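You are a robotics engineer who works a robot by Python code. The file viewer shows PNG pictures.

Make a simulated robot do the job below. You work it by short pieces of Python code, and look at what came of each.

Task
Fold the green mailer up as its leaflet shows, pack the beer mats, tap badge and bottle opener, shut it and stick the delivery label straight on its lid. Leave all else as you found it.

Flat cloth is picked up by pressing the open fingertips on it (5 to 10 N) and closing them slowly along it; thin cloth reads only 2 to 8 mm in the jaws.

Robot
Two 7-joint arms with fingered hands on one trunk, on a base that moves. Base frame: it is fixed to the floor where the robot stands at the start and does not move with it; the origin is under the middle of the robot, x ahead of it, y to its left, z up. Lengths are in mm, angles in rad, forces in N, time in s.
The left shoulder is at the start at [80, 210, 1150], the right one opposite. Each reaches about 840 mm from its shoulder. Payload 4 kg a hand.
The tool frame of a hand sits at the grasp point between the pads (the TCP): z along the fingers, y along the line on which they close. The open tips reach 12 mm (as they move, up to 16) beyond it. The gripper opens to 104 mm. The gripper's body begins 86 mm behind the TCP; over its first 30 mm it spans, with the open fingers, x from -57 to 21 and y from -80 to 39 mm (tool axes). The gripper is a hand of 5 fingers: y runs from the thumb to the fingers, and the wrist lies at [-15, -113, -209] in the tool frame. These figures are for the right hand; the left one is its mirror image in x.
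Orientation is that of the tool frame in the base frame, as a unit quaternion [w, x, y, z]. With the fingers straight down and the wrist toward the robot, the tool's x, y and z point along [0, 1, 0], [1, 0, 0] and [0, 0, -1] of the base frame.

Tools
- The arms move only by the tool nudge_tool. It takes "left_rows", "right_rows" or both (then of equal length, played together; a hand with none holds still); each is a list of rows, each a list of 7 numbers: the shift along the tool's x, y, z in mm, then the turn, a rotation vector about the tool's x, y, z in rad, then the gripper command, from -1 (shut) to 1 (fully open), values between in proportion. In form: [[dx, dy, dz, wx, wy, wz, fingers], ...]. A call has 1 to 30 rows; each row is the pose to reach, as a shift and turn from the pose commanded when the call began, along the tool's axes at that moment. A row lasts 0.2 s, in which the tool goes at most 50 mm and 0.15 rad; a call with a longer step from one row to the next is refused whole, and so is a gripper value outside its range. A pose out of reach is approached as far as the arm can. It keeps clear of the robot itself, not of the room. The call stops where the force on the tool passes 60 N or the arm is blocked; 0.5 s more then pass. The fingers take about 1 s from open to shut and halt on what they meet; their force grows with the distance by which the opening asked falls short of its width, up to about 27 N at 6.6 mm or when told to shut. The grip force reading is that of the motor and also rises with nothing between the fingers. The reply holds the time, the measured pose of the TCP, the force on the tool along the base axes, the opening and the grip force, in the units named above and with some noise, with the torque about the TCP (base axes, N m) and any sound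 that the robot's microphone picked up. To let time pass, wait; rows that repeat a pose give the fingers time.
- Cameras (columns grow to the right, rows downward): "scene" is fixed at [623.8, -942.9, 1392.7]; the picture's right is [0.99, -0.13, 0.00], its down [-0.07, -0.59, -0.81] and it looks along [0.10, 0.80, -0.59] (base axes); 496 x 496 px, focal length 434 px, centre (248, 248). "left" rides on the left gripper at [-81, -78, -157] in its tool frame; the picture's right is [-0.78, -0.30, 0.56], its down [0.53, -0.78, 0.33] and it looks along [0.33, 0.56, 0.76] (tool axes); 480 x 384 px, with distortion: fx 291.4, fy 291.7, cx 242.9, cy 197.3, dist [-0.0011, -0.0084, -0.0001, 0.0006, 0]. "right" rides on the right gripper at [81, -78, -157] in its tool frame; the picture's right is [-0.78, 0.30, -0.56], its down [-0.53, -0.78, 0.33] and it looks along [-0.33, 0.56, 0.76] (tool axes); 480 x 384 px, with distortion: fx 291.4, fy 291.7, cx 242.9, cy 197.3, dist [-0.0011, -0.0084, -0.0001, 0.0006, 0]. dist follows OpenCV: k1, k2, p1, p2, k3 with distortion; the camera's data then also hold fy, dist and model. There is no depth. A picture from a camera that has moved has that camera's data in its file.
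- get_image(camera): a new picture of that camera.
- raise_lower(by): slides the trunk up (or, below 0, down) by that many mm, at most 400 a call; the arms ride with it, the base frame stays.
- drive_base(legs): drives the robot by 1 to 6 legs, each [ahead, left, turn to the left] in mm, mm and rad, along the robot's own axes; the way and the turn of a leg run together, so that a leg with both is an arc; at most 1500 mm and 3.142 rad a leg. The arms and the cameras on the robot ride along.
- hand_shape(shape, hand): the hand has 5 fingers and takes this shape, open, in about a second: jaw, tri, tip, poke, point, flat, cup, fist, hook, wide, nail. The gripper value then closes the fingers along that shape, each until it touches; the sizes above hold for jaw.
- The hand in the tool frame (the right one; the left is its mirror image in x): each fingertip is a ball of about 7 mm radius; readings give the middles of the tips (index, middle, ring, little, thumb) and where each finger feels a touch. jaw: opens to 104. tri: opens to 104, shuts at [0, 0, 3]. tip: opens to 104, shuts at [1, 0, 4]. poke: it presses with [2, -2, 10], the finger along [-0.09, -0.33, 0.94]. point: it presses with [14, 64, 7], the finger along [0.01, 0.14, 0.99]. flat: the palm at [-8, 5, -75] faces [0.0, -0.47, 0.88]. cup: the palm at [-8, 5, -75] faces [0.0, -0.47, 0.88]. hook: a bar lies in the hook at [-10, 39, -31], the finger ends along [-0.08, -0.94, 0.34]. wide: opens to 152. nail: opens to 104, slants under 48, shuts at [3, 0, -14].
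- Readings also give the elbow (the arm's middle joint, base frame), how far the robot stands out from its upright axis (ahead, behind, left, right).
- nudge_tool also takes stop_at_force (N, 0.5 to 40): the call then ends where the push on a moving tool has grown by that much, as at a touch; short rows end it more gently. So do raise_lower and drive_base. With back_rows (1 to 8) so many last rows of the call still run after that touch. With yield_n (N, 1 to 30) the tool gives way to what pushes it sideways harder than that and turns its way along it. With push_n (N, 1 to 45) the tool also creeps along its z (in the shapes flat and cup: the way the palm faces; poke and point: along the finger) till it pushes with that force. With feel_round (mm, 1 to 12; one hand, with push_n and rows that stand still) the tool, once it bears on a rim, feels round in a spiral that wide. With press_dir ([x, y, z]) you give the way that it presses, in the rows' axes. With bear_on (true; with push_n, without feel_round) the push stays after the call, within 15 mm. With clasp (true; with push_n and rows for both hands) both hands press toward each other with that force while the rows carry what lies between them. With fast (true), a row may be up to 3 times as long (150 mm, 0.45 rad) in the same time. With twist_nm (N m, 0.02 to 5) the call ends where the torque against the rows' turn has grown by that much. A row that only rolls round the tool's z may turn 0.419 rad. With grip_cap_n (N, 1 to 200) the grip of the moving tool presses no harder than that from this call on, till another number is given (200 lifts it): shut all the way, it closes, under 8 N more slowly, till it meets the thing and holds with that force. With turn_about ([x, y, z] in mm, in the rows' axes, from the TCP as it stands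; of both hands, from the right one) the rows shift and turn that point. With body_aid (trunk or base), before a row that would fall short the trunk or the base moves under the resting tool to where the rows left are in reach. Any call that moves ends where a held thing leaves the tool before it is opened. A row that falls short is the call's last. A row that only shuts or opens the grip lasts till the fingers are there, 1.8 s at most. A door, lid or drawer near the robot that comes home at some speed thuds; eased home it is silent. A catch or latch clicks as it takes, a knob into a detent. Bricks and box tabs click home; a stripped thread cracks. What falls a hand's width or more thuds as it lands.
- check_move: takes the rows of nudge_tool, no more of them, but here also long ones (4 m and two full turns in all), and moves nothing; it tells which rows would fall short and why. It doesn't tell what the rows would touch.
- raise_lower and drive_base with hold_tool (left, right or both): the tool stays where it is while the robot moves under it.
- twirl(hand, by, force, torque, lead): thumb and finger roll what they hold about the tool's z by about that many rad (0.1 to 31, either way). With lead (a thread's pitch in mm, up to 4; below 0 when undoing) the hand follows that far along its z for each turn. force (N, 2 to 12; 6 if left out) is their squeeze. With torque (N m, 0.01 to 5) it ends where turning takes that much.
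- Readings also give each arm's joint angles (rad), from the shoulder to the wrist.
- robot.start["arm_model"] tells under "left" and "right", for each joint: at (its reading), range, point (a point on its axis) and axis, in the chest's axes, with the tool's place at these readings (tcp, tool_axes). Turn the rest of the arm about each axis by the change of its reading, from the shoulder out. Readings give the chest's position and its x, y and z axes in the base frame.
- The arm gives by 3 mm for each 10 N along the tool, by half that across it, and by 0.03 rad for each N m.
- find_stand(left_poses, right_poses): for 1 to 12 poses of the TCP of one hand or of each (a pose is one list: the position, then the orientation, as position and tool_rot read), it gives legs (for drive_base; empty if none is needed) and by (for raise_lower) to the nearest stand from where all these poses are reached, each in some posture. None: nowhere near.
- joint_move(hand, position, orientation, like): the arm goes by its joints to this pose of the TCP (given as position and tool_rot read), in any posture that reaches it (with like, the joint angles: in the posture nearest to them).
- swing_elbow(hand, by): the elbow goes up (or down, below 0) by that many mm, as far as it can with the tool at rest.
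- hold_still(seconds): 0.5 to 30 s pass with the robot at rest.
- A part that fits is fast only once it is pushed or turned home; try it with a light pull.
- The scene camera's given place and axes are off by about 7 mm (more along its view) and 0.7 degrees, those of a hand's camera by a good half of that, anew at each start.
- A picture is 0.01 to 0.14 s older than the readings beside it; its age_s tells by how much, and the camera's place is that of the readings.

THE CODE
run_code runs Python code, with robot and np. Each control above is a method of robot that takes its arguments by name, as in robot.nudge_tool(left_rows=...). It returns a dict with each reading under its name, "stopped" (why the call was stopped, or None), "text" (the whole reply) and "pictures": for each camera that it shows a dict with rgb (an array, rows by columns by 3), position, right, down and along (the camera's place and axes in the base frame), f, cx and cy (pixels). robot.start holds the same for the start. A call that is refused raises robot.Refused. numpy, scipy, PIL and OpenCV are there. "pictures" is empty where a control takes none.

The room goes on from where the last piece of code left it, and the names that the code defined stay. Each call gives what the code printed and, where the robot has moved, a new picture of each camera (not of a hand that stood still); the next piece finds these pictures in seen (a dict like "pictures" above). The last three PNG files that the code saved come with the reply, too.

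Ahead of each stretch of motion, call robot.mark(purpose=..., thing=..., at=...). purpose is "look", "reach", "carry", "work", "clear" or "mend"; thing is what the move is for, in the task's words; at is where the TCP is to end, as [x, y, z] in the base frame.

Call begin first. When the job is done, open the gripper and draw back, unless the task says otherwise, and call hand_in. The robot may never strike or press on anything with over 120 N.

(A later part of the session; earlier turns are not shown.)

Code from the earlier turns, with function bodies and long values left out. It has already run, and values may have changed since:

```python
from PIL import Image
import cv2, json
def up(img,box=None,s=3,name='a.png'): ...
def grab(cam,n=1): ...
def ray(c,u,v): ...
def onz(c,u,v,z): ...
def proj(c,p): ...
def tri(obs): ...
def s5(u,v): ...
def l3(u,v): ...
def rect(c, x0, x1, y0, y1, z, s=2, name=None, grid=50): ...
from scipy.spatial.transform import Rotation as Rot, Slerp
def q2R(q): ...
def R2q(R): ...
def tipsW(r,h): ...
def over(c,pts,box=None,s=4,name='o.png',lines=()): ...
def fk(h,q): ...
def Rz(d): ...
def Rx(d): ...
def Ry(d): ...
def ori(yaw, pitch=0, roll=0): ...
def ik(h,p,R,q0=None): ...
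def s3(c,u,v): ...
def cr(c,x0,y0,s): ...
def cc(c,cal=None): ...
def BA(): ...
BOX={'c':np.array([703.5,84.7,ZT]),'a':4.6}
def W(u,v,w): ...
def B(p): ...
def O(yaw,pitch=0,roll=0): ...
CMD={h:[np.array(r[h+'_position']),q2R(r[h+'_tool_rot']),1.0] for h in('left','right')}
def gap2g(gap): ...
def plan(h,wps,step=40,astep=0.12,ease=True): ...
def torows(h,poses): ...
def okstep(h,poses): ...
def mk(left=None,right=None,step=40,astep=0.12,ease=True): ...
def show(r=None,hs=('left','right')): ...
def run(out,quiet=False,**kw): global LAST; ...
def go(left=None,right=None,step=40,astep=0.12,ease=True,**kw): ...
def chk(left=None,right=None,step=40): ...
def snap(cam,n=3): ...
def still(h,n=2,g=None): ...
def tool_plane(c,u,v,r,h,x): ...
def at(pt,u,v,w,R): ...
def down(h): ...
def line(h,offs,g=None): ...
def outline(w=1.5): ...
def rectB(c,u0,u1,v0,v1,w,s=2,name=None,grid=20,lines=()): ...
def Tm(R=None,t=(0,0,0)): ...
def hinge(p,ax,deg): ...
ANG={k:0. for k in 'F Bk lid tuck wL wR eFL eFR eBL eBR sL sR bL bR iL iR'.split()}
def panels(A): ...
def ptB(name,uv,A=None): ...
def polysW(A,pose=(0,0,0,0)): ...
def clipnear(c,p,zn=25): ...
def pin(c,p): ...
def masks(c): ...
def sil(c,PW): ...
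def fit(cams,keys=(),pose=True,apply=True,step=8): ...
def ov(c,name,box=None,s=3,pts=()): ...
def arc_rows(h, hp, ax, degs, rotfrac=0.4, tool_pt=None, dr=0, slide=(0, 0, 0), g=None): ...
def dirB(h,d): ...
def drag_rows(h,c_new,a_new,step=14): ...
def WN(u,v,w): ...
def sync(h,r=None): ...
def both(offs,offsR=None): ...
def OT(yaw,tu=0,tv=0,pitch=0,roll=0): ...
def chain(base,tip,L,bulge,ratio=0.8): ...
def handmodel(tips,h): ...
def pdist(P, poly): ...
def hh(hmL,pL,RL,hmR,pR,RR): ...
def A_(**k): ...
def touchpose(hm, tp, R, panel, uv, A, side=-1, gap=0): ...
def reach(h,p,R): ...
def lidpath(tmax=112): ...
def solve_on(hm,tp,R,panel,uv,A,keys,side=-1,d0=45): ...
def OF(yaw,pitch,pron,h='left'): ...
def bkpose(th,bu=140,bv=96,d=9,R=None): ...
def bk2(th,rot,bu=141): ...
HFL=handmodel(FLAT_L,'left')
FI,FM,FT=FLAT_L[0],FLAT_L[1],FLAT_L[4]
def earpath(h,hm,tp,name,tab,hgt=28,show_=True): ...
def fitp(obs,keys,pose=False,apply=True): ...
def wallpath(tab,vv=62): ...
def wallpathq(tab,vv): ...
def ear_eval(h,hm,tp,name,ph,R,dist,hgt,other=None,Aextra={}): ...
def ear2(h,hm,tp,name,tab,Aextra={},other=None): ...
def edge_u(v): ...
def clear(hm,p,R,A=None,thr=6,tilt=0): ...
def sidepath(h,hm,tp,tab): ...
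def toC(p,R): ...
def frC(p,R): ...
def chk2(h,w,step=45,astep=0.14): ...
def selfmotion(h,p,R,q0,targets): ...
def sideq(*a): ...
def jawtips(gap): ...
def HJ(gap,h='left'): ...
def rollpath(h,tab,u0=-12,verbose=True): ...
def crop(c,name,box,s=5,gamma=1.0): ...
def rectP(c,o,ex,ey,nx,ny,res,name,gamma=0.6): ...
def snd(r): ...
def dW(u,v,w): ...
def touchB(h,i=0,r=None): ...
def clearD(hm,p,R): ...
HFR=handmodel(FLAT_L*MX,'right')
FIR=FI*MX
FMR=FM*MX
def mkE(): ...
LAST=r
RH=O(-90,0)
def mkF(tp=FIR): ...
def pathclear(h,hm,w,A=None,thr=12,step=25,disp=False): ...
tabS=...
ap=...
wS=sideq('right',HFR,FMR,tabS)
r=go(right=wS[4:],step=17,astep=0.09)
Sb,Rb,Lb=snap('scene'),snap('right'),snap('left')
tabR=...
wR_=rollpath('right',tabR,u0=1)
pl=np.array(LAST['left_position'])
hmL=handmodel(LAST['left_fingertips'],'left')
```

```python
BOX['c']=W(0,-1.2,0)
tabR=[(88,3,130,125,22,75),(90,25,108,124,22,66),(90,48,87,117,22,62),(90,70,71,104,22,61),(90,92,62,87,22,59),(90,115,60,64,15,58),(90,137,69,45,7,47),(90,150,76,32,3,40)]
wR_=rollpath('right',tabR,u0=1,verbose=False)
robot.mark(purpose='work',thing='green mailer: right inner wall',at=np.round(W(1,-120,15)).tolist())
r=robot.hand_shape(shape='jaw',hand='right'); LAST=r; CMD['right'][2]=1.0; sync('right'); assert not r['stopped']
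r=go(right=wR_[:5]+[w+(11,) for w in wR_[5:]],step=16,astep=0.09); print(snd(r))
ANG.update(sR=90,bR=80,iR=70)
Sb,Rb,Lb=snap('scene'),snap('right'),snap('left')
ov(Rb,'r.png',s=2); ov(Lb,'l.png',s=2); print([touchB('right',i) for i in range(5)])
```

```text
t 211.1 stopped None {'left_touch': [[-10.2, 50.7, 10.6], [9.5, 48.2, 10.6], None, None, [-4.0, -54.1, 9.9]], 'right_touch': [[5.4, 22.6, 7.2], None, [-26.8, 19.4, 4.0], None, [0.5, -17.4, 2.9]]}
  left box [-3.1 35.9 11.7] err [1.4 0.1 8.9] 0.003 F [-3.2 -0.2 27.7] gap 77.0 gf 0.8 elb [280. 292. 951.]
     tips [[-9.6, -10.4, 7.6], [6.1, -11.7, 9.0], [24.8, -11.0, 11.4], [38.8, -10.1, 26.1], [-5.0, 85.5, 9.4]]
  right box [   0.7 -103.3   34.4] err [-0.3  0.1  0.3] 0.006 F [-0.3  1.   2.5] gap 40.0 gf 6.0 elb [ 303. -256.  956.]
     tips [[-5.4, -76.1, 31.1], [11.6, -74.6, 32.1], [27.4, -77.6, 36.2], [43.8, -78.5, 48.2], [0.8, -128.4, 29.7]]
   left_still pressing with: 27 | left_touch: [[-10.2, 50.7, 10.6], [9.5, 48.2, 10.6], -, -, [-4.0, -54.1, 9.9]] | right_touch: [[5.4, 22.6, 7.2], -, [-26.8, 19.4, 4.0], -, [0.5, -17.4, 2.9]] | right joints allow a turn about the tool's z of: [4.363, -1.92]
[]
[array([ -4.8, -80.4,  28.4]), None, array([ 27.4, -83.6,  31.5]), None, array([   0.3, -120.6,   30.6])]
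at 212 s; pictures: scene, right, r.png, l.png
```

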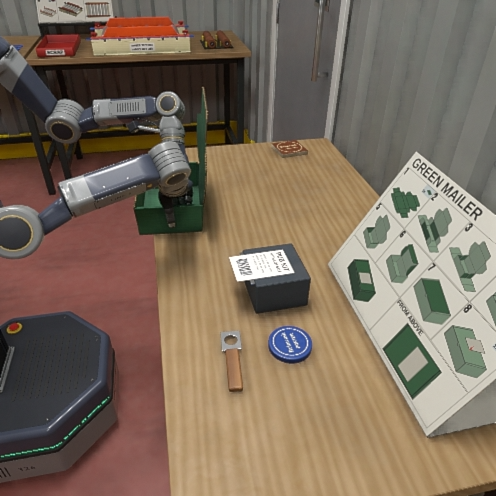

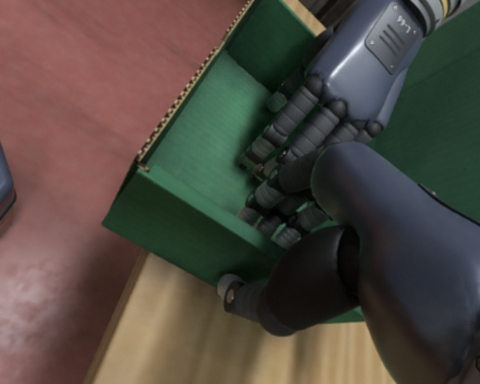

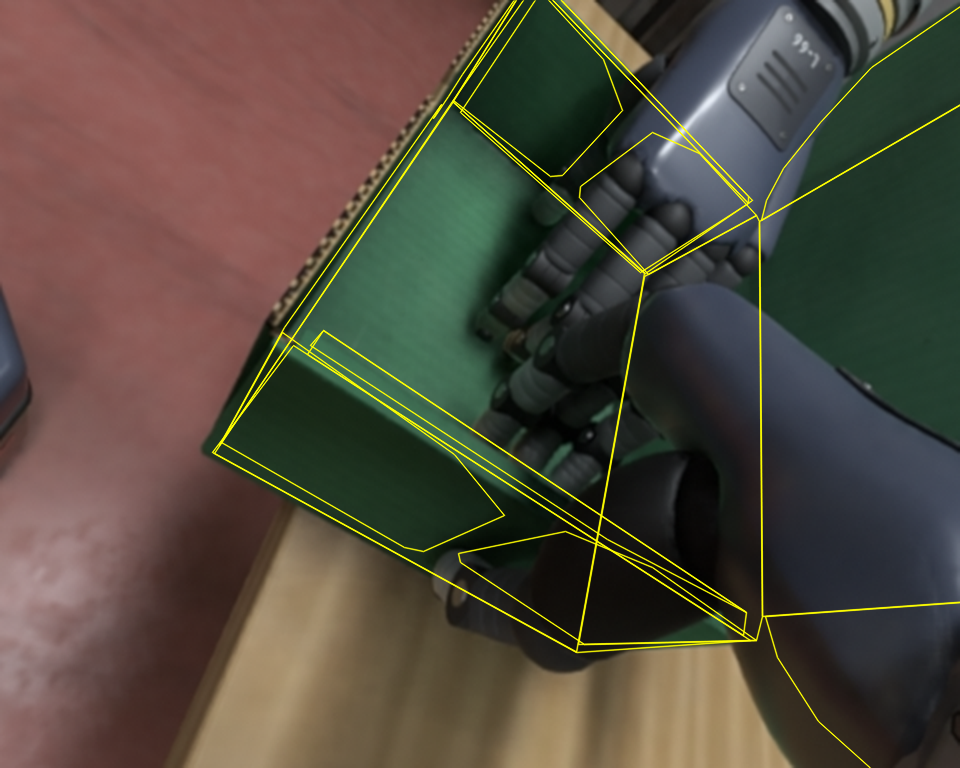

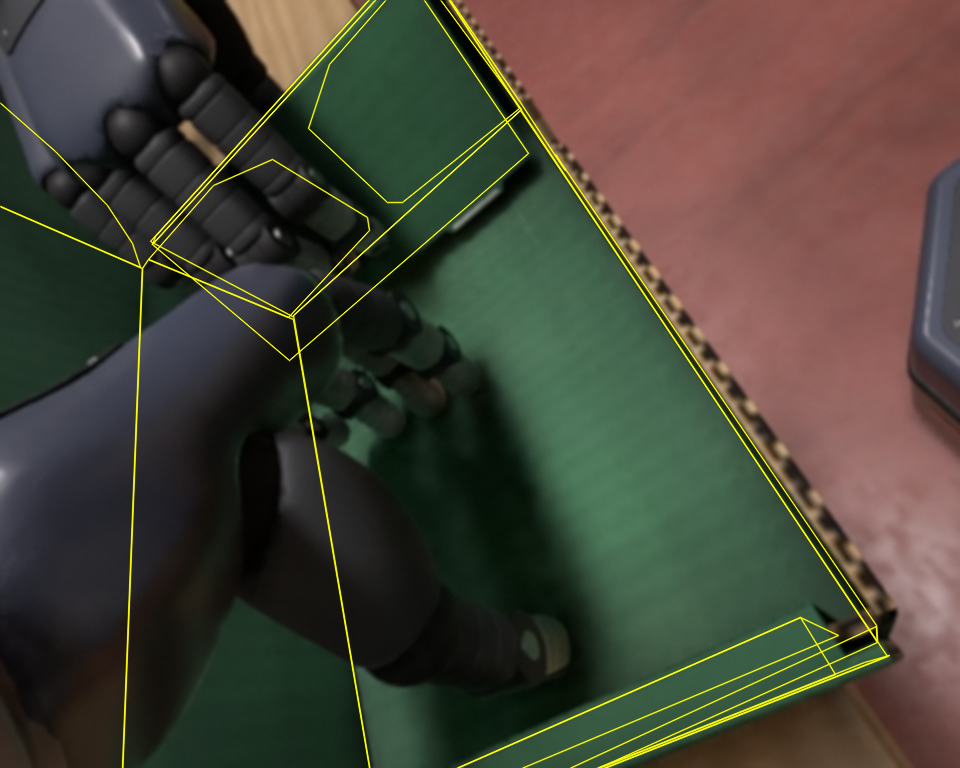

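```python
def RR(pt): return O(90,pt)
U=1
rows=[(W(U,-105.5,28),RR(2),gap2g(37)),(W(U,-108,22),RR(1),gap2g(32)),(W(U,-110.5,17),RR(0),gap2g(27)),(W(U,-113,15),RR(0),gap2g(20)),(W(U,-115.5,15),RR(0),gap2g(8)),(W(U,-118,15),RR(1),-1.0),(W(U,-120.5,15),RR(3),-1.0),(W(U,-123,15.5),RR(6),-1.0),(W(U,-125,16),RR(8),-1.0),(W(U,-125,16),RR(8),-1.0)]
r=run({'right':rows}); print(snd(r)); print([touchB('right',i) for i in range(5)])
L8=snap('left',12); im1=rectP(L8,(45,-108,30),(-1,0,0),(0,0,-1),130,42,0.125,'l.png',0.5)
```

```text
t 214.1 stopped None {'left_touch': [[-9.9, 51.4, 10.8], [7.8, 48.0, 10.7], None, None, [-5.4, -53.5, 10.1]], 'right_touch': [[4.5, 9.1, 2.8], [-12.1, 9.0, 1.3], [-26.9, 9.6, -0.4], [-43.0, 11.3, -13.2], [-0.5, -0.7, -0.1]]}
  left box [-3.2 36.3 11.7] err [1.3 0.5 8.9] 0.003 F [-3.1 -1.7 26.8] gap 77.0 gf 0.4 elb [280. 292. 951.]
     tips [[-8.7, -10.8, 8.1], [6.0, -11.3, 9.0], [24.7, -10.6, 11.4], [38.7, -9.7, 26.1], [-5.2, 84.4, 8.2]]
  right box [   1.2 -121.2   17.6] err [0.2 3.8 1.6] 0.011 F [0.8 5.2 5.3] gap 14.3 gf 27.2 elb [ 292. -260.  949.]
     tips [[-3.1, -107.7, 15.8], [13.4, -106.9, 16.7], [27.7, -107.4, 19.4], [45.1, -106.4, 31.4], [1.5, -126.5, 18.5]]
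   left_still pressing with: 27 | left_touch: [[-9.9, 51.4, 10.8], [7.8, 48.0, 10.7], -, -, [-5.4, -53.5, 10.1]] | right_touch: [[4.5, 9.1, 2.8], [-12.1, 9.0, 1.3], [-26.9, 9.6, -0.4], [-43.0, 11.3, -13.2], [-0.5, -0.7, -0.1]] | right joints allow a turn about the tool's z of: [3.142, -1.92]
[]
[array([  -3.4, -111.9,   16.1]), array([  13.2, -112. ,   17.6]), array([  28. , -111.5,   19.3]), array([  44.1, -111.4,   32.3]), array([   1.7, -121.9,   17.6])]
at 214 s; pictures: scene, right, l.png
```

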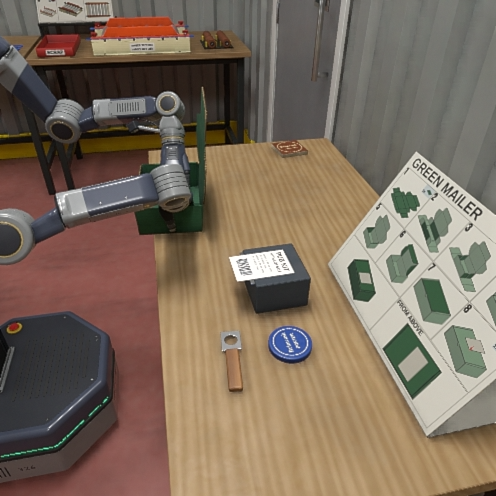

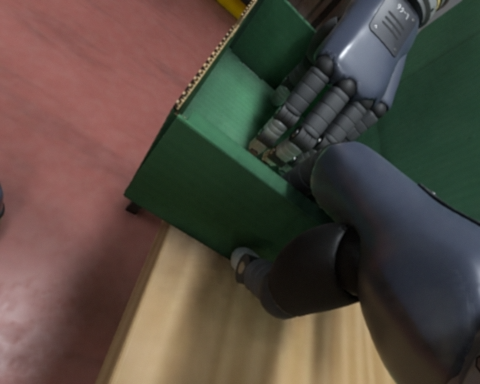

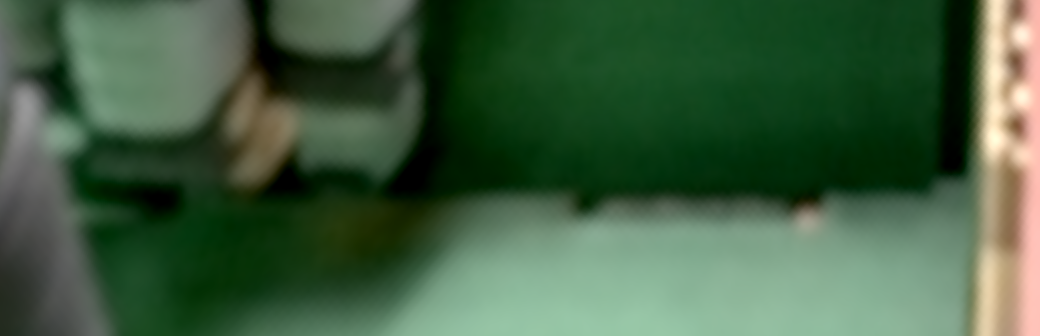

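```python
rows=[(W(U,-123.5,14),RR(4),-1.0),(W(U,-122,12.5),RR(0),-1.0)]
r=run({'right':rows+[rows[-1]]*3},grip_cap_n=9); print(snd(r)); print([touchB('right',i) for i in range(5)])
L8=snap('left',12); im2=rectP(L8,(45,-108,30),(-1,0,0),(0,0,-1),130,42,0.125,'l.png',0.5); Image.fromarray((np.vstack([im1,im2])*255).astype(np.uint8)).save('l.png')
```

```text
t 215.2 stopped None {'left_touch': [[-10.0, 51.0, 10.4], [7.9, 48.2, 11.3], None, None, [-4.7, -53.8, 10.0]], 'right_touch': [[6.1, 6.8, 2.9], [-10.5, 7.5, 2.4], [-28.4, 6.8, -0.5], None, [-0.3, -1.7, 0.7]], 'heard': 'click, click'}
  left box [-3.3 36.2 11.7] err [1.2 0.4 8.9] 0.003 F [-2.3 -0.7 27.1] gap 77.0 gf 0.0 elb [280. 292. 951.]
     tips [[-8.8, -10.9, 8.1], [5.9, -11.4, 9.1], [24.6, -10.7, 11.5], [38.6, -9.8, 26.2], [-4.7, 84.5, 9.1]]
  right box [   1.7 -118.9   16.9] err [0.7 3.1 4.4] 0.012 F [0.9 4.1 8.4] gap 14.2 gf 9.4 elb [ 302. -261.  956.]
     tips [[-4.7, -106.4, 13.6], [13.1, -105.9, 15.5], [29.4, -106.4, 17.7], [43.3, -104.2, 29.1], [1.9, -127.1, 16.2]]
   left_mean force: [-2.68, -1.04, 27.33] | left_still pressing with: 27 | left_touch: [[-10.0, 51.0, 10.4], [7.9, 48.2, 11.3], -, -, [-4.7, -53.8, 10.0]] | right_mean force: [0.88, 3.99, 9.18] | right_touch: [[6.1, 6.8, 2.9], [-10.5, 7.5, 2.4], [-28.4, 6.8, -0.5], -, [-0.3, -1.7, 0.7]] | right joints allow a turn about the tool's z of: [2.967, -1.92] | heard: click, click
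['heard: click, click']
[array([  -4.4, -112.2,   14. ]), array([  12.2, -111.3,   14.6]), array([  30.1, -111.9,   17.6]), None, array([   2. , -120.6,   16.2])]
at 215 s; pictures: scene, right, l.png
```

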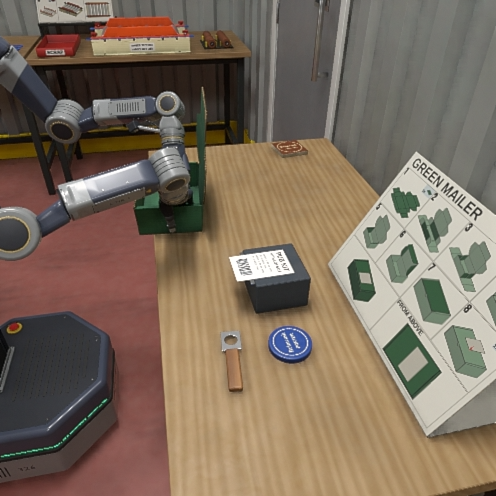

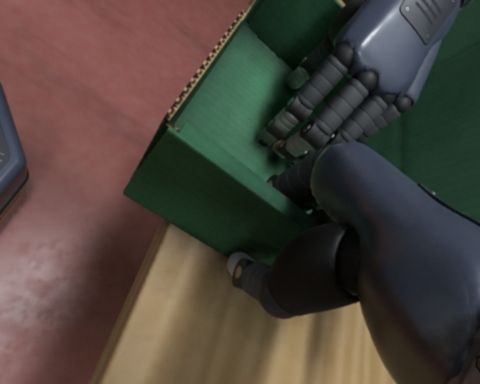

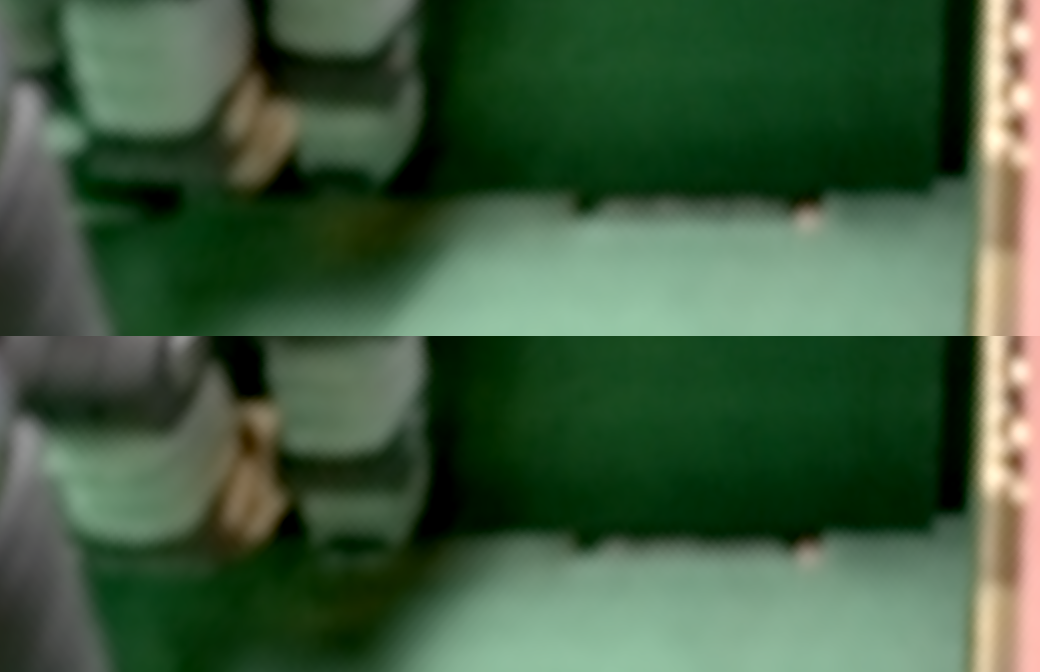

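```python
ANG.update(sR=90,bR=90,iR=90,eFR=90,eBR=90,eFL=90,eBL=90,F=86)
m=robot.start['arm_model']['left']; print(np.round(m['point']),np.round(m['tcp']))
def reachAt(h,p,R,dx=0,dy=0,dz=0,q0=None):
    Cx=np.array(LAST['chest axes']); c=np.array(LAST['chest position'])+Cx.T@[dx,dy,dz]
    q=ik(h,Cx@(p-c),Cx@R,np.array(LAST[h+'_joint angles']) if q0 is None else q0); return round(q[1]),round(float(q[2]),2),np.round(q[0],1).tolist()
for dx in (100,130,170):
    print(dx,reachAt('left',np.array([948,424,792.]),ori(13),dx),reachAt('left',np.array([948,424,900.]),ori(13),dx),reachAt('right',np.array([765,-420,792.]),ori(0),dx),reachAt('right',np.array([668,-470,792.]),ori(0),dx))
S8=snap('scene',12)
def rectW(c,x0,y0,z,n,res,name=None,gamma=0.8):
    # top view, up=+x, left=+y, centred at x0,y0
    c=cc(c); k=int(n/res); J,I=np.meshgrid(np.arange(k),np.arange(k)); P=np.stack([x0+n/2-I*res,y0+n/2-J*res,np.full(I.shape,z,float)],-1).reshape(-1,3)
    uv=np.array(proj(c,P)).reshape(k,k,2).astype(np.float32); im=cv2.remap(np.clip(c['rgb'],0,255).astype(np.float32),uv[...,0],uv[...,1],cv2.INTER_CUBIC)
    im=((np.clip(im,0,255)/255)**gamma*255).astype(np.uint8)
    if name: Image.fromarray(im).save(name)
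    return im
a=rectW(S8,948,424,795,200,0.4); b=rectW(S8,715,-440,791,200,0.4)
Image.fromarray(np.hstack([a,b])).save('s.png')
```

```text
[[  77.  211.   70.]
 [  77.  211.    0.]
 [ 155.  189.  -39.]
 [ 329.  139. -147.]
 [ 369.  121.  -60.]
 [ 486.   74.  101.]
 [ 528.   74.   45.]] [ 600.   59. -108.]
100 (65, 0.0, [0.1, 1.2, 1.2, 0.0, -1.2, -0.5, -0.0]) (42, 0.0, [0.2, 1.4, 1.1, 0.0, -1.1, -0.7, -0.0]) (0, 0.83, [0.8, 0.8, -0.3, 0.9, 0.5, -1.1, -0.6]) (0, 0.74, [0.9, 0.6, -0.0, 1.1, 0.5, -1.3, -0.8])
130 (40, 0.0, [0.2, 1.2, 1.1, 0.0, -1.1, -0.5, -0.1]) (17, 0.0, [0.2, 1.4, 0.9, 0.0, -0.9, -0.8, -0.1]) (0, 0.88, [0.8, 0.7, -0.2, 1.0, 0.5, -1.1, -0.6]) (0, 0.68, [0.9, 0.5, 0.0, 1.2, 0.5, -1.3, -0.9])
170 (7, 0.0, [0.2, 1.2, 0.8, 0.0, -0.7, -0.6, -0.1]) (0, 0.36, [0.2, 1.2, -0.3, 0.4, 0.2, -1.0, 0.0]) (0, 0.79, [0.8, 0.6, -0.1, 1.2, 0.5, -1.2, -0.7]) (0, 0.61, [0.9, 0.5, 0.1, 1.3, 0.5, -1.4, -1.0])
at 215 s; pictures: s.png
```

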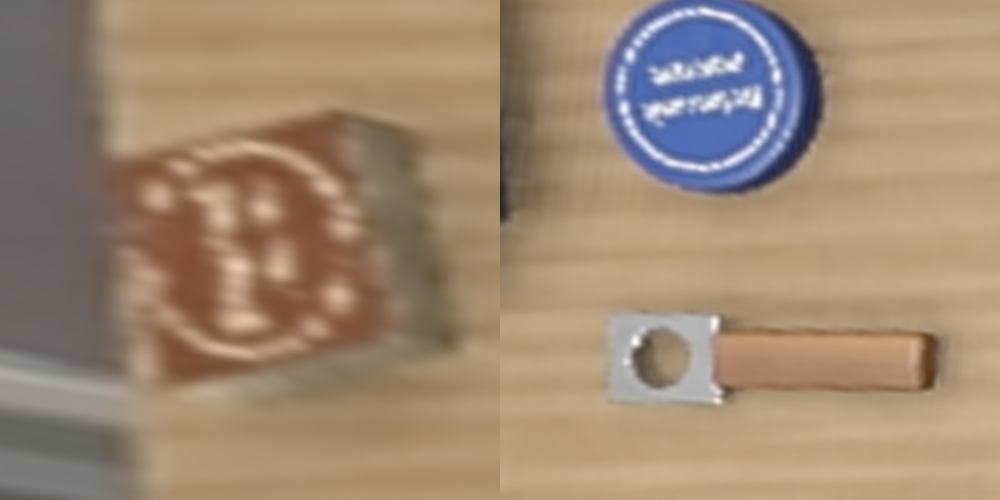

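```python
for dx,dy,dz in ((185,70,0),(195,70,0),(195,70,-40)):
    print(dx,dy,dz,reachAt('left',np.array([948,424,792.]),ori(13),dx,dy,dz),reachAt('right',np.array([778,-420,792.]),ori(0),dx,dy,dz),reachAt('right',np.array([670,-470,792.]),ori(0),dx,dy,dz))
ANG.update(lid=2.6,wL=8,wR=2.5,Bk=84)
def wingpath(h,tab,other=None,verbose=True):
    s=1 if h=='left' else -1; n='wL' if s>0 else 'wR'; hm=HFL if s>0 else HFR; tp=FI if s>0 else FIR; out=[]
    for ph,yaw,pt,pr,rr,d in tab:
        A=A_(**{n:ph}); R=OF(-s*yaw,pt,pr,h); p,dd=solve_on(hm,tp,R,n,(152+rr,s*(108+d)),A,(n,),d0=45); out.append((p,R,1.0))
        if verbose: print(ph,dd,np.round(B(p+R@tp)),clear(hm,p,R,A,thr=14),reach(h,p,R)[:2],hh(hm,p,R,*other) if other else '')
    return out
tabW=[(3,76,2,10,62,48),(25,76,3,8,64,48),(50,72,5,4,68,49),(75,66,6,0,72,50),(100,56,4,0,74,50),(120,46,2,0,74,50),(137,38,0,0,74,50)]
hmL=handmodel(LAST['left_fingertips'],'left')
wW=wingpath('right',tabW,other=(hmL,np.array(LAST['left_position']),RH))
print(); wWL=wingpath('left',[(8,)+tabW[0][1:]]+tabW[1:])
```

```text
185 70 0 (0, 0.31, [0.0, 1.1, 0.3, 0.3, -0.3, -0.7, 0.0]) (0, 0.82, [0.9, 0.7, 0.0, 0.9, 0.5, -1.2, -0.9]) (0, 0.61, [1.0, 0.7, 0.2, 1.0, 0.4, -1.4, -1.1])
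195 70 0 (0, 0.43, [-0.0, 1.0, 0.3, 0.5, -0.3, -0.8, 0.0]) (0, 0.8, [0.9, 0.7, 0.0, 0.9, 0.5, -1.2, -0.9]) (0, 0.59, [1.0, 0.6, 0.3, 1.1, 0.4, -1.4, -1.2])
195 70 -40 (0, 0.56, [0.0, 1.0, 0.2, 0.6, -0.2, -0.9, 0.0]) (0, 0.72, [1.0, 0.8, -0.1, 1.0, 0.5, -1.3, -0.8]) (0, 0.51, [1.1, 0.7, 0.2, 1.1, 0.5, -1.5, -1.1])
3 15.0 [ 101. -157.  136.] {'wR': ('indexM', -0.2, '-')} (0, np.float64(0.55)) ('index', 'ringP', 164)
25 9.0 [  77. -155.  139.] {'wR': ('index', -0.3, '-')} (0, np.float64(0.55)) ('index', 'ringP', 156)
50 9.0 [  57. -146.  144.] {'wR': ('index', -0.3, '-')} (0, np.float64(0.53)) ('index', 'ringP', 146)
75 9.0 [  43. -130.  149.] {'wR': ('index', -0.3, '-')} (0, np.float64(0.57)) ('index', 'middleP', 132)
100 9.0 [  39. -108.  151.] {'wR': ('middle', -0.8, '-')} (0, np.float64(0.61)) ('index', 'middleP', 117)
120 14.0 [ 39. -95. 151.] {'wR': ('middle', -0.1, '-')} (0, np.float64(0.64)) ('index', 'ringP', 107)
137 17.0 [ 43. -83. 151.] {'lid': ('ring', 10.7, '+'), 'wR': ('middle', -0.9, '-')} (0, np.float64(0.59)) ('index', 'ringP', 99)

8 13.0 [ 95. 157. 136.] {'wL': ('indexM', -0.3, '-')} (0, np.float64(0.42)) 
25 9.0 [ 77. 155. 139.] {'wL': ('index', -0.3, '-')} (0, np.float64(0.37)) 
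50 9.0 [ 57. 146. 144.] {'wL': ('index', -0.3, '-')} (0, np.float64(0.36)) 
75 9.0 [ 43. 130. 149.] {'wL': ('index', -0.3, '-')} (0, np.float64(0.42)) 
100 9.0 [ 39. 108. 151.] {'wL': ('middle', -0.8, '-')} (0, np.float64(0.53)) 
120 14.0 [ 39.  95. 151.] {'wL': ('middle', -0.1, '-')} (0, np.float64(0.48)) 
137 17.0 [ 43.  83. 151.] {'lid': ('ring', 10.7, '+'), 'wL': ('middle', -0.9, '-')} (0, np.float64(0.52))
at 215 s; pictures: none, as the robot has not moved
```

```python
mv=np.r_[Rz(np.degrees(0.081))[:2,:2]@[195,70],0]
robot.mark(purpose='carry',thing='green mailer (fully onto the table)',at=np.round(np.array(LAST['right_position'])+mv).tolist())
pl,Rl,gl=CMD['left']; pr,Rr,gr=CMD['right']
r=run({'left':[(pl+[0,0,7],Rl,gl),(pl+[0,0,16],Rl,gl),(pl+[0,0,22],Rl,gl)],'right':[(pr+dW(0,1,2),Rr,-1.0),(pr+dW(0,2,5),Rr,-1.0),(pr+dW(0,3,7),Rr,-1.0)]},grip_cap_n=14); print(snd(r)); assert not r['stopped']
p_before=np.array(r['right_position']); R_before=q2R(r['right_tool_rot'])
r=robot.drive_base(legs=[[195,70,0]]); LAST=r; print(r['stopped'],snd(r),r['robot x, y, heading'])
d=np.array(r['right_position'])-p_before; dR=np.degrees(Rot.from_matrix(q2R(r['right_tool_rot'])@R_before.T).as_rotvec()[2])
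BOX['c']=BOX['c']+[d[0],d[1],0]; BOX['a']+=dR; sync('left'); sync('right')
Sb,Rb,Lb=snap('scene'),snap('right'),snap('left')
fit([Sb,Rb,Lb],['Bk','F'],step=6); print(BOX); show()
ov(Rb,'r.png',s=2); ov(Lb,'l.png',s=2); ov(Sb,'s.png',box=(130,50,330,260),s=4)
```

```text
t 216.8 stopped None {'right_touch': [[6.2, 6.2, 3.3], [-11.4, 6.6, 1.8], [-28.1, 5.9, -1.0], None, [-0.2, -2.7, 1.2]]}
  left box [-5.  37.3 19.5] err [-0.5  1.5 -5.3] 0.012 F [ 0.4 -0.9 -0.1] gap 77.6 gf 0.0 elb [280. 289. 951.]
     tips [[-10.5, -9.8, 15.8], [5.2, -9.7, 15.9], [22.9, -9.6, 18.8], [37.0, -8.7, 33.4], [-4.4, 83.9, 16.5]]
  right box [   1.3 -117.4   19. ] err [ 0.3  1.6 -0.5] 0.006 F [ 0.7 -0.1  0.5] gap 11.2 gf 13.8 elb [ 305. -258.  956.]
     tips [[-4.8, -105.9, 15.5], [11.7, -106.5, 17.3], [29.1, -104.9, 19.4], [43.0, -103.0, 31.0], [1.1, -126.0, 17.0]]
   right_touch: [[6.2, 6.2, 3.3], [-11.4, 6.6, 1.8], [-28.1, 5.9, -1.0], -, [-0.2, -2.7, 1.2]] | left joints allow a turn about the tool's z of: [1.396, -4.189] | right joints allow a turn about the tool's z of: [2.967, -1.92]
[]
None [] [239.5, 117.0, 0.079]
fit 21624 -> 20483 pose [-4.  -0.6  0.2] {'Bk': np.float64(84.3), 'F': np.float64(89.1)}
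{'c': array([746.15185503, 169.36856333, 782.        ]), 'a': np.float64(0.13943259456322699)}
t 219.2 stopped None {'right_touch': [[5.9, 5.4, 3.7], [-11.1, 6.1, 1.6], None, None, [0.4, -3.6, 2.6]]}
  left box [ 0.8 38.4 19.1] err [0. 0. 0.] 0.0 F [-0.5  0.4  0.3] gap 77.6 gf 0.0 elb [470. 378. 948.]
     tips [[-4.8, -8.6, 15.4], [10.9, -8.5, 15.4], [28.7, -8.5, 18.4], [42.8, -7.6, 32.9], [1.5, 85.1, 16.1]]
  right box [   4.7 -116.9   18.7] err [0. 0. 0.] 0.0 F [-0.4  0.3 -0.4] gap 7.9 gf 13.7 elb [ 493. -179.  954.]
     tips [[-1.0, -107.0, 14.3], [16.1, -106.4, 16.2], [32.1, -104.8, 19.2], [46.5, -102.6, 30.7], [4.5, -125.5, 16.7]]
   right_touch: [[5.9, 5.4, 3.7], [-11.1, 6.1, 1.6], -, -, [0.4, -3.6, 2.6]]
at 219 s; pictures: scene, right, left, r.png, l.png, s.png
```

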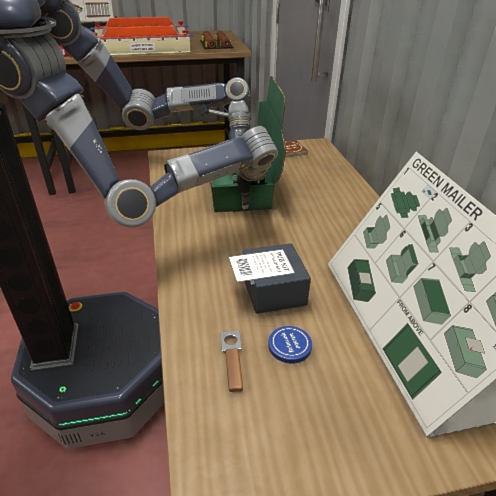

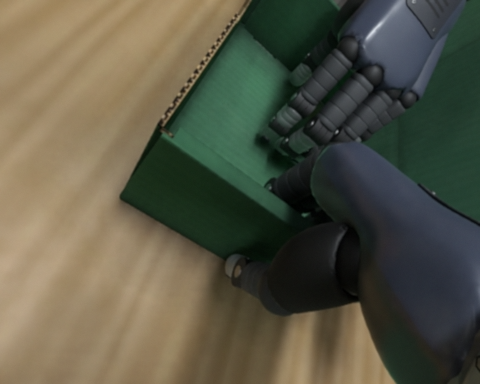

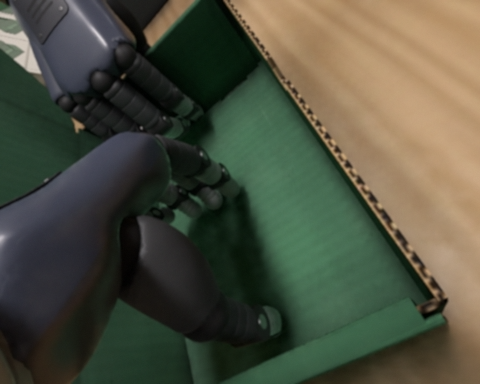

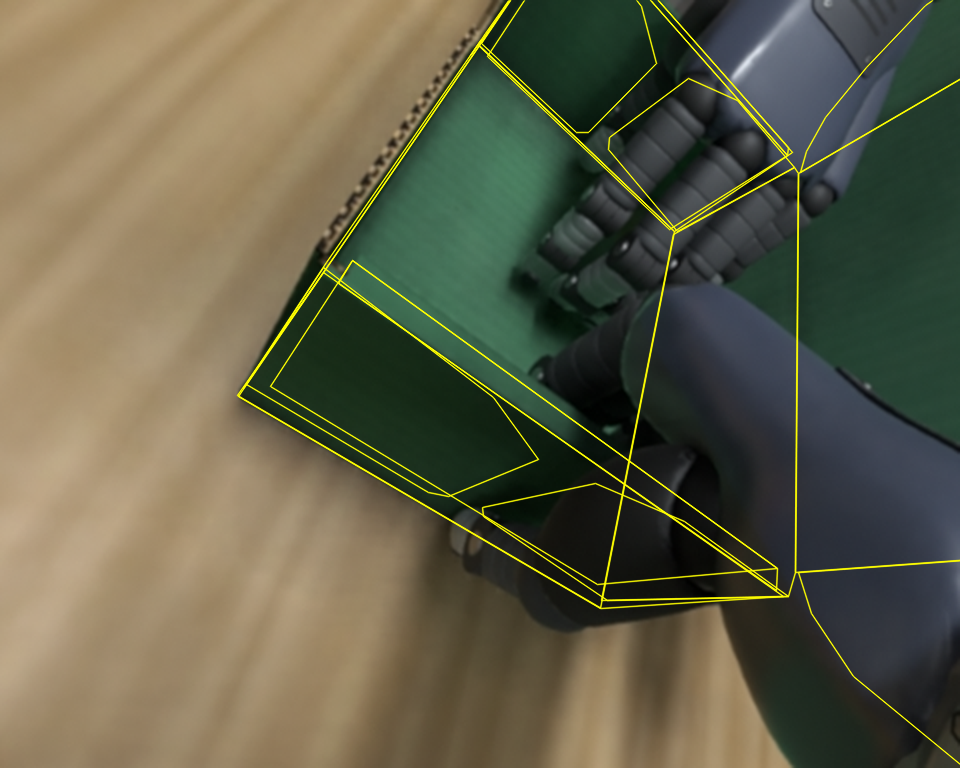

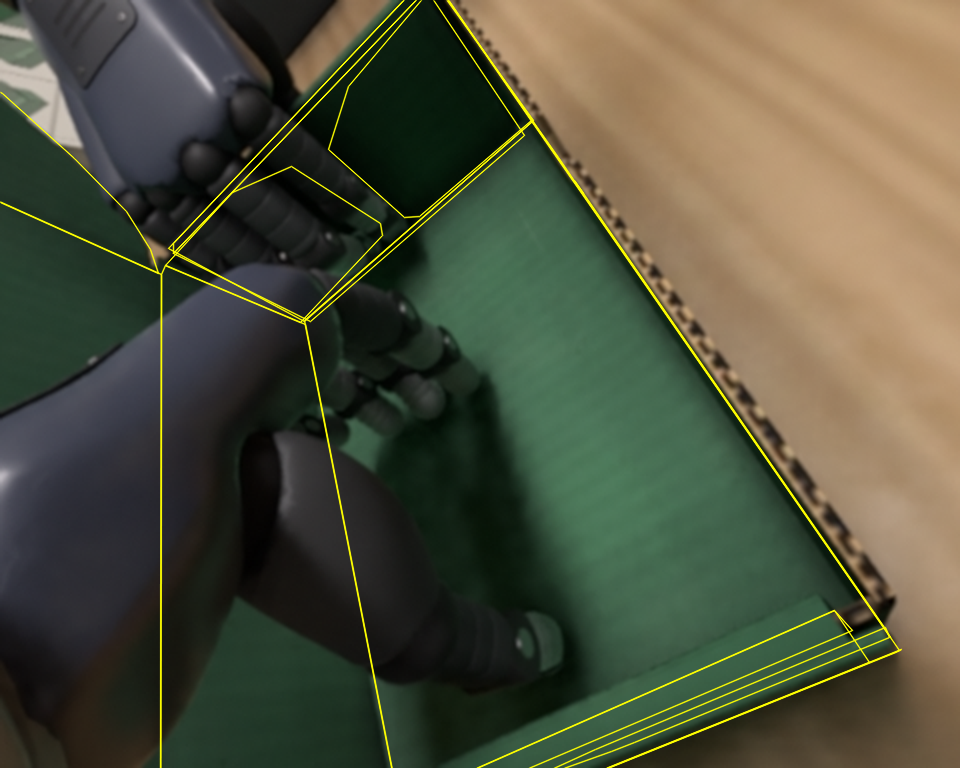

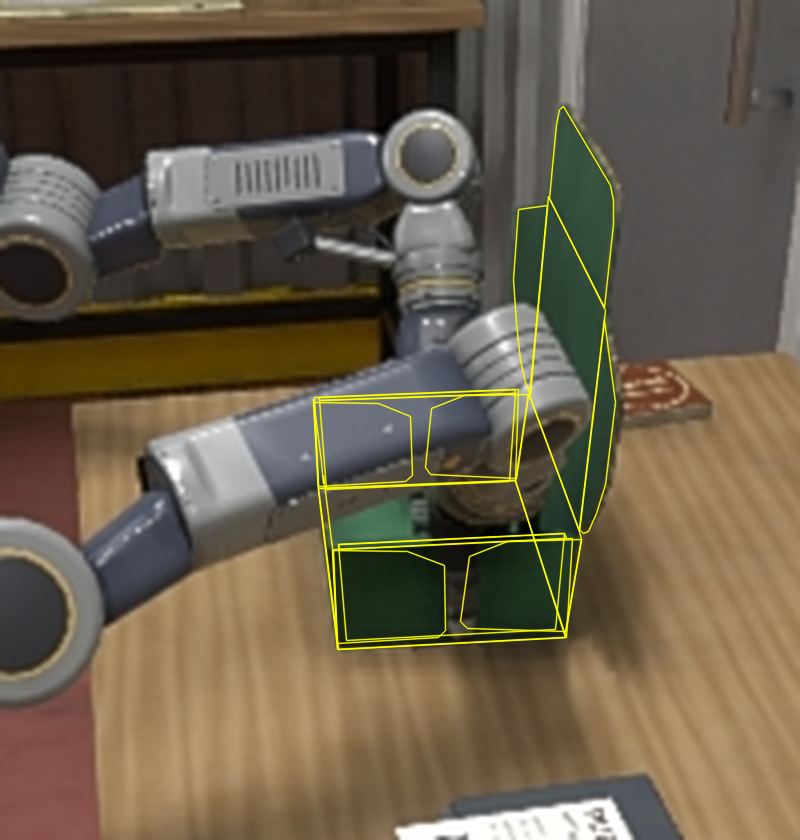

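```python
BOX['c']=W(1.5,0,0); ANG['F']=86.5
LEAF=[(911,-204),(947,-622),(1120,-622),(1120,-204)]
def clearLeaf(hm,p,R):
    X=p+hm[1]@R.T; d=np.maximum(pdist(X[:,:2],LEAF),0)-hm[2]; return hm[0][d.argmin()],round(float(d.min()))
wW=wingpath('right',tabW,verbose=False); R=wW[0][1]
preW=[(at(FIR,72,-200,150,R),R,1.0),(at(FIR,106,-186,140,R),R,1.0)]
for w_ in preW+wW[:2]: print(clear(HFR,*w_[:2],thr=20),clearD(HFR,*w_[:2]),clearLeaf(HFR,*w_[:2]))
robot.mark(purpose='reach',thing='green mailer: right lid wing (left hand holds the floor)',at=np.round(preW[0][0]).tolist())
pr,Rr,_=CMD['right']; pl,Rl,gl=CMD['left']
r=run({'right':[(pr+[0,0,-1],Rr,gap2g(22)),(pr+[0,0,1],Rr,gap2g(38))],'left':[(pl+[0,0,-2],Rl,gl),(pl+[0,0,-5],Rl,gl)]},grip_cap_n=200,quiet=True); assert not r['stopped']
r=run({'left':[(pl+[0,0,-7],Rl,gl)]*5},push_n=26,bear_on=True,quiet=True); print(snd(r)); assert not r['stopped']
Rj=O(88,0)
r=go(right=[(W(3,-117,92),Rj,gap2g(44)),(W(18,-185,122),O(84,1),gap2g(60)),(preW[0][0],R,gap2g(80))],step=38,quiet=True); assert not r['stopped']
r=robot.hand_shape(shape='flat',hand='right'); LAST=r; CMD['right'][2]=1.0; sync('right'); show()
Sb,Rb,Lb=snap('scene'),snap('right'),snap('left')
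fit([Sb,Rb,Lb],['Bk','lid','wR'],step=5); ov(Rb,'r.png',s=2); ov(Lb,'l.png',s=2)
```

```text
{'wR': ('middle', 13.3, '-')} ('thumbB', 140) ('palm', 65)
{'wR': ('index', 15.3, '-')} ('thumbB', 136) ('wrist', 35)
{'wR': ('indexM', -0.5, '-')} ('thumbB', 146) ('wrist', 45)
{'wR': ('middleM', -3.1, '-')} ('thumbB', 147) ('wrist', 69)
[]
t 225.4 stopped None {'left_touch': [None, [7.9, 48.7, 12.1], None, None, [-4.5, -54.0, 10.7]]}
  left box [ 0.6 37.4 12.6] err [0.2 1.5 8.6] 0.013 F [-4.   1.6 24.6] gap 80.6 gf 0.0 elb [469. 377. 949.]
     tips [[-4.7, -9.7, 9.3], [11.7, -11.0, 9.0], [28.6, -9.4, 12.7], [42.7, -9.5, 26.8], [0.1, 85.4, 8.7]]
  right box [  75.8 -298.2  125.5] err [0. 0. 0.] 0.0 F [-0.  -0.2 -1.3] gap 0.0 gf 0.1 elb [ 514. -240. 1007.]
     tips [[74.1, -202.9, 149.9], [98.1, -196.2, 146.7], [117.7, -210.6, 151.1], [133.9, -232.8, 167.4], [29.7, -240.2, 166.0]]
   left_still pressing with: 26 | left_touch: [-, [7.9, 48.7, 12.1], -, -, [-4.5, -54.0, 10.7]]
fit 20719 -> 18402 pose [ 2.  -1.  -0.1] {'Bk': np.float64(85.5), 'lid': np.float64(1.0), 'wR': np.float64(2.5)}
at 225 s; pictures: scene, right, left, r.png, l.png
```

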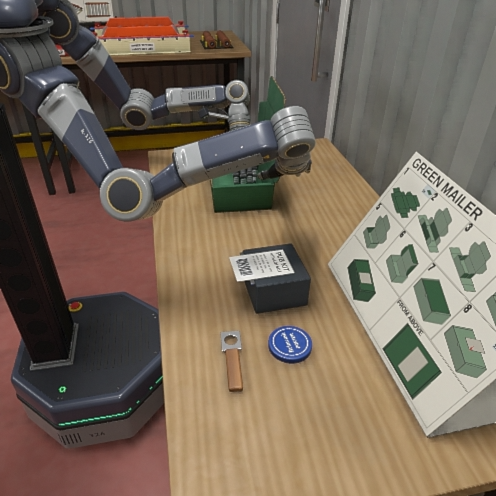

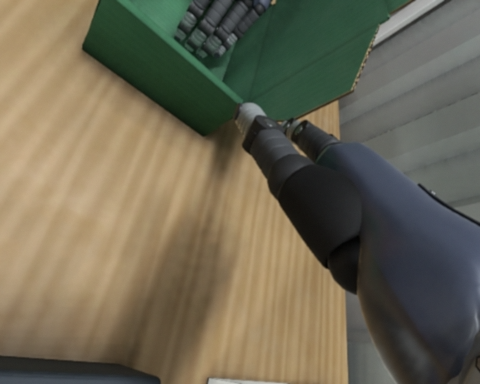

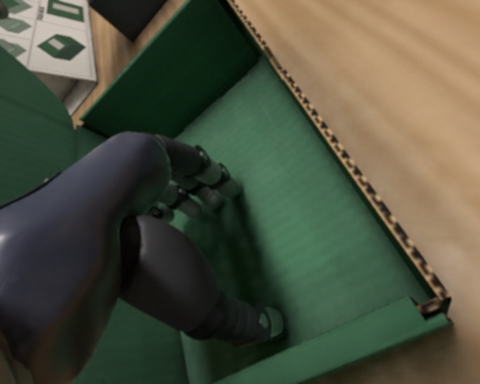

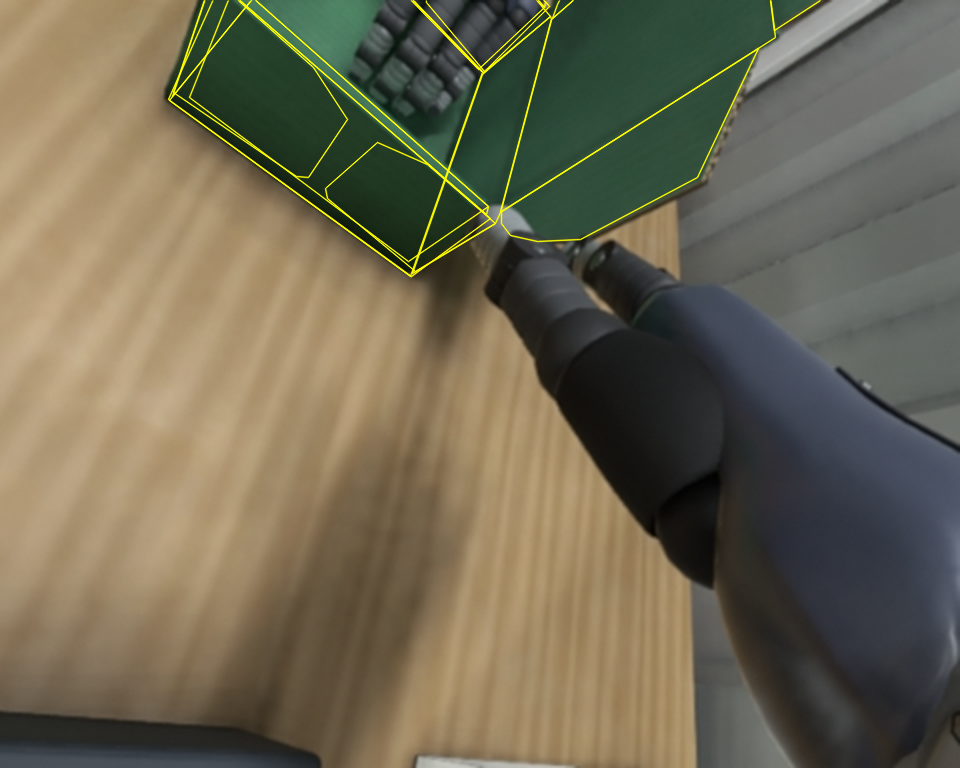

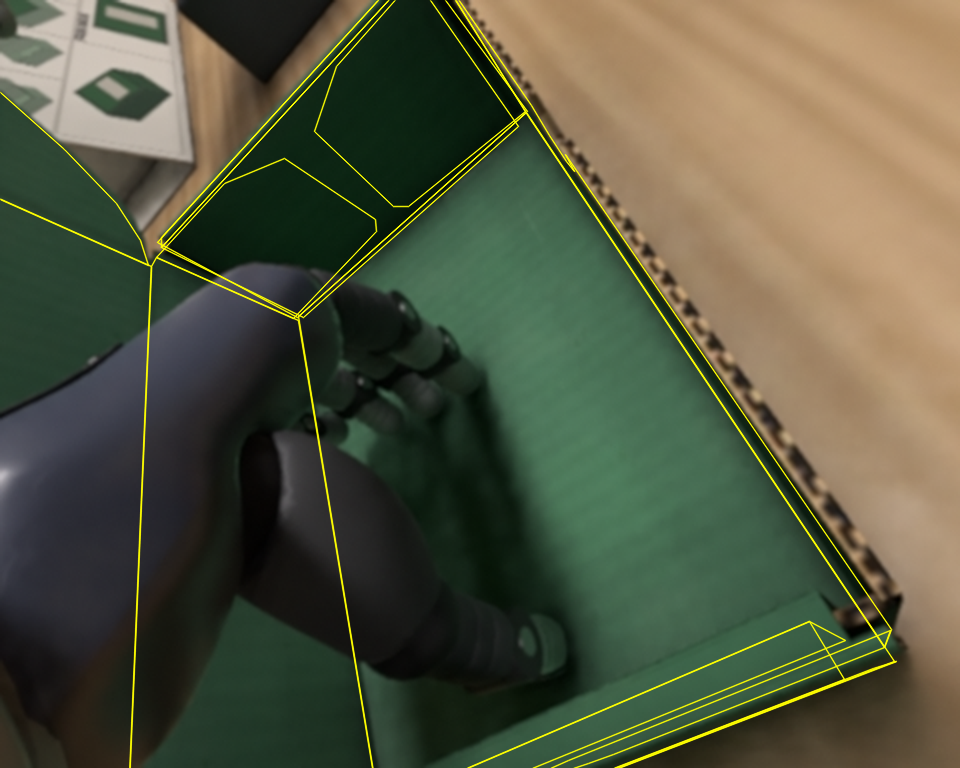

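```python
wW=wingpath('right',tabW,verbose=False); R=wW[0][1]
robot.mark(purpose='work',thing='green mailer: right lid wing',at=np.round(wW[-1][0]).tolist())
r=go(right=[(at(FIR,105,-184,139,R),R,1.0,22)]+wW[:3],step=14,astep=0.1); print(snd(r))
ANG['wR']=45
Sb,Rb,Lb=snap('scene'),snap('right'),snap('left')
fit([Sb,Rb,Lb],['Bk','lid','wR'],step=6,pose=False); ov(Rb,'r.png',s=2); ov(Lb,'l.png',s=2); ov(Sb,'s.png',box=(180,50,340,230),s=4)
```

```text
t 227.9 stopped None {'left_touch': [None, [8.0, 48.0, 11.8], None, None, [-2.7, -55.6, 10.0]], 'right_touch': [[15.8, 95.7, -27.7], None, None, None, None]}
  left box [-1.6 36.7 11.6] err [ 0.  -0.2  7.6] 0.012 F [-2.6  0.7 25. ] gap 80.5 gf 0.0 elb [469. 374. 950.]
     tips [[-6.9, -10.4, 8.2], [9.5, -11.7, 7.9], [26.5, -10.1, 11.6], [40.5, -10.2, 25.7], [-0.5, 83.9, 8.1]]
  right box [  41.7 -238.3  113.5] err [-1.6  1.  -0.7] 0.013 F [ 4.  -1.2 -0.5] gap 96.1 gf 0.1 elb [ 484. -219.  968.]
     tips [[55.6, -144.5, 148.8], [79.9, -141.3, 141.8], [98.7, -156.7, 148.0], [112.0, -184.2, 161.0], [13.3, -175.5, 162.4]]
   left_still pressing with: 26 | left_touch: [-, [8.0, 48.0, 11.8], -, -, [-2.7, -55.6, 10.0]] | right_touch: [[15.8, 95.7, -27.7], -, -, -, -] | right joints allow a turn about the tool's z of: [2.618, -2.094]
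[]
fit 21205 -> 19735 pose [0 0 0] {'Bk': np.float64(88.8), 'lid': np.float64(3.7), 'wR': np.float64(46.0)}
at 228 s; pictures: scene, right, r.png, l.png, s.png
```

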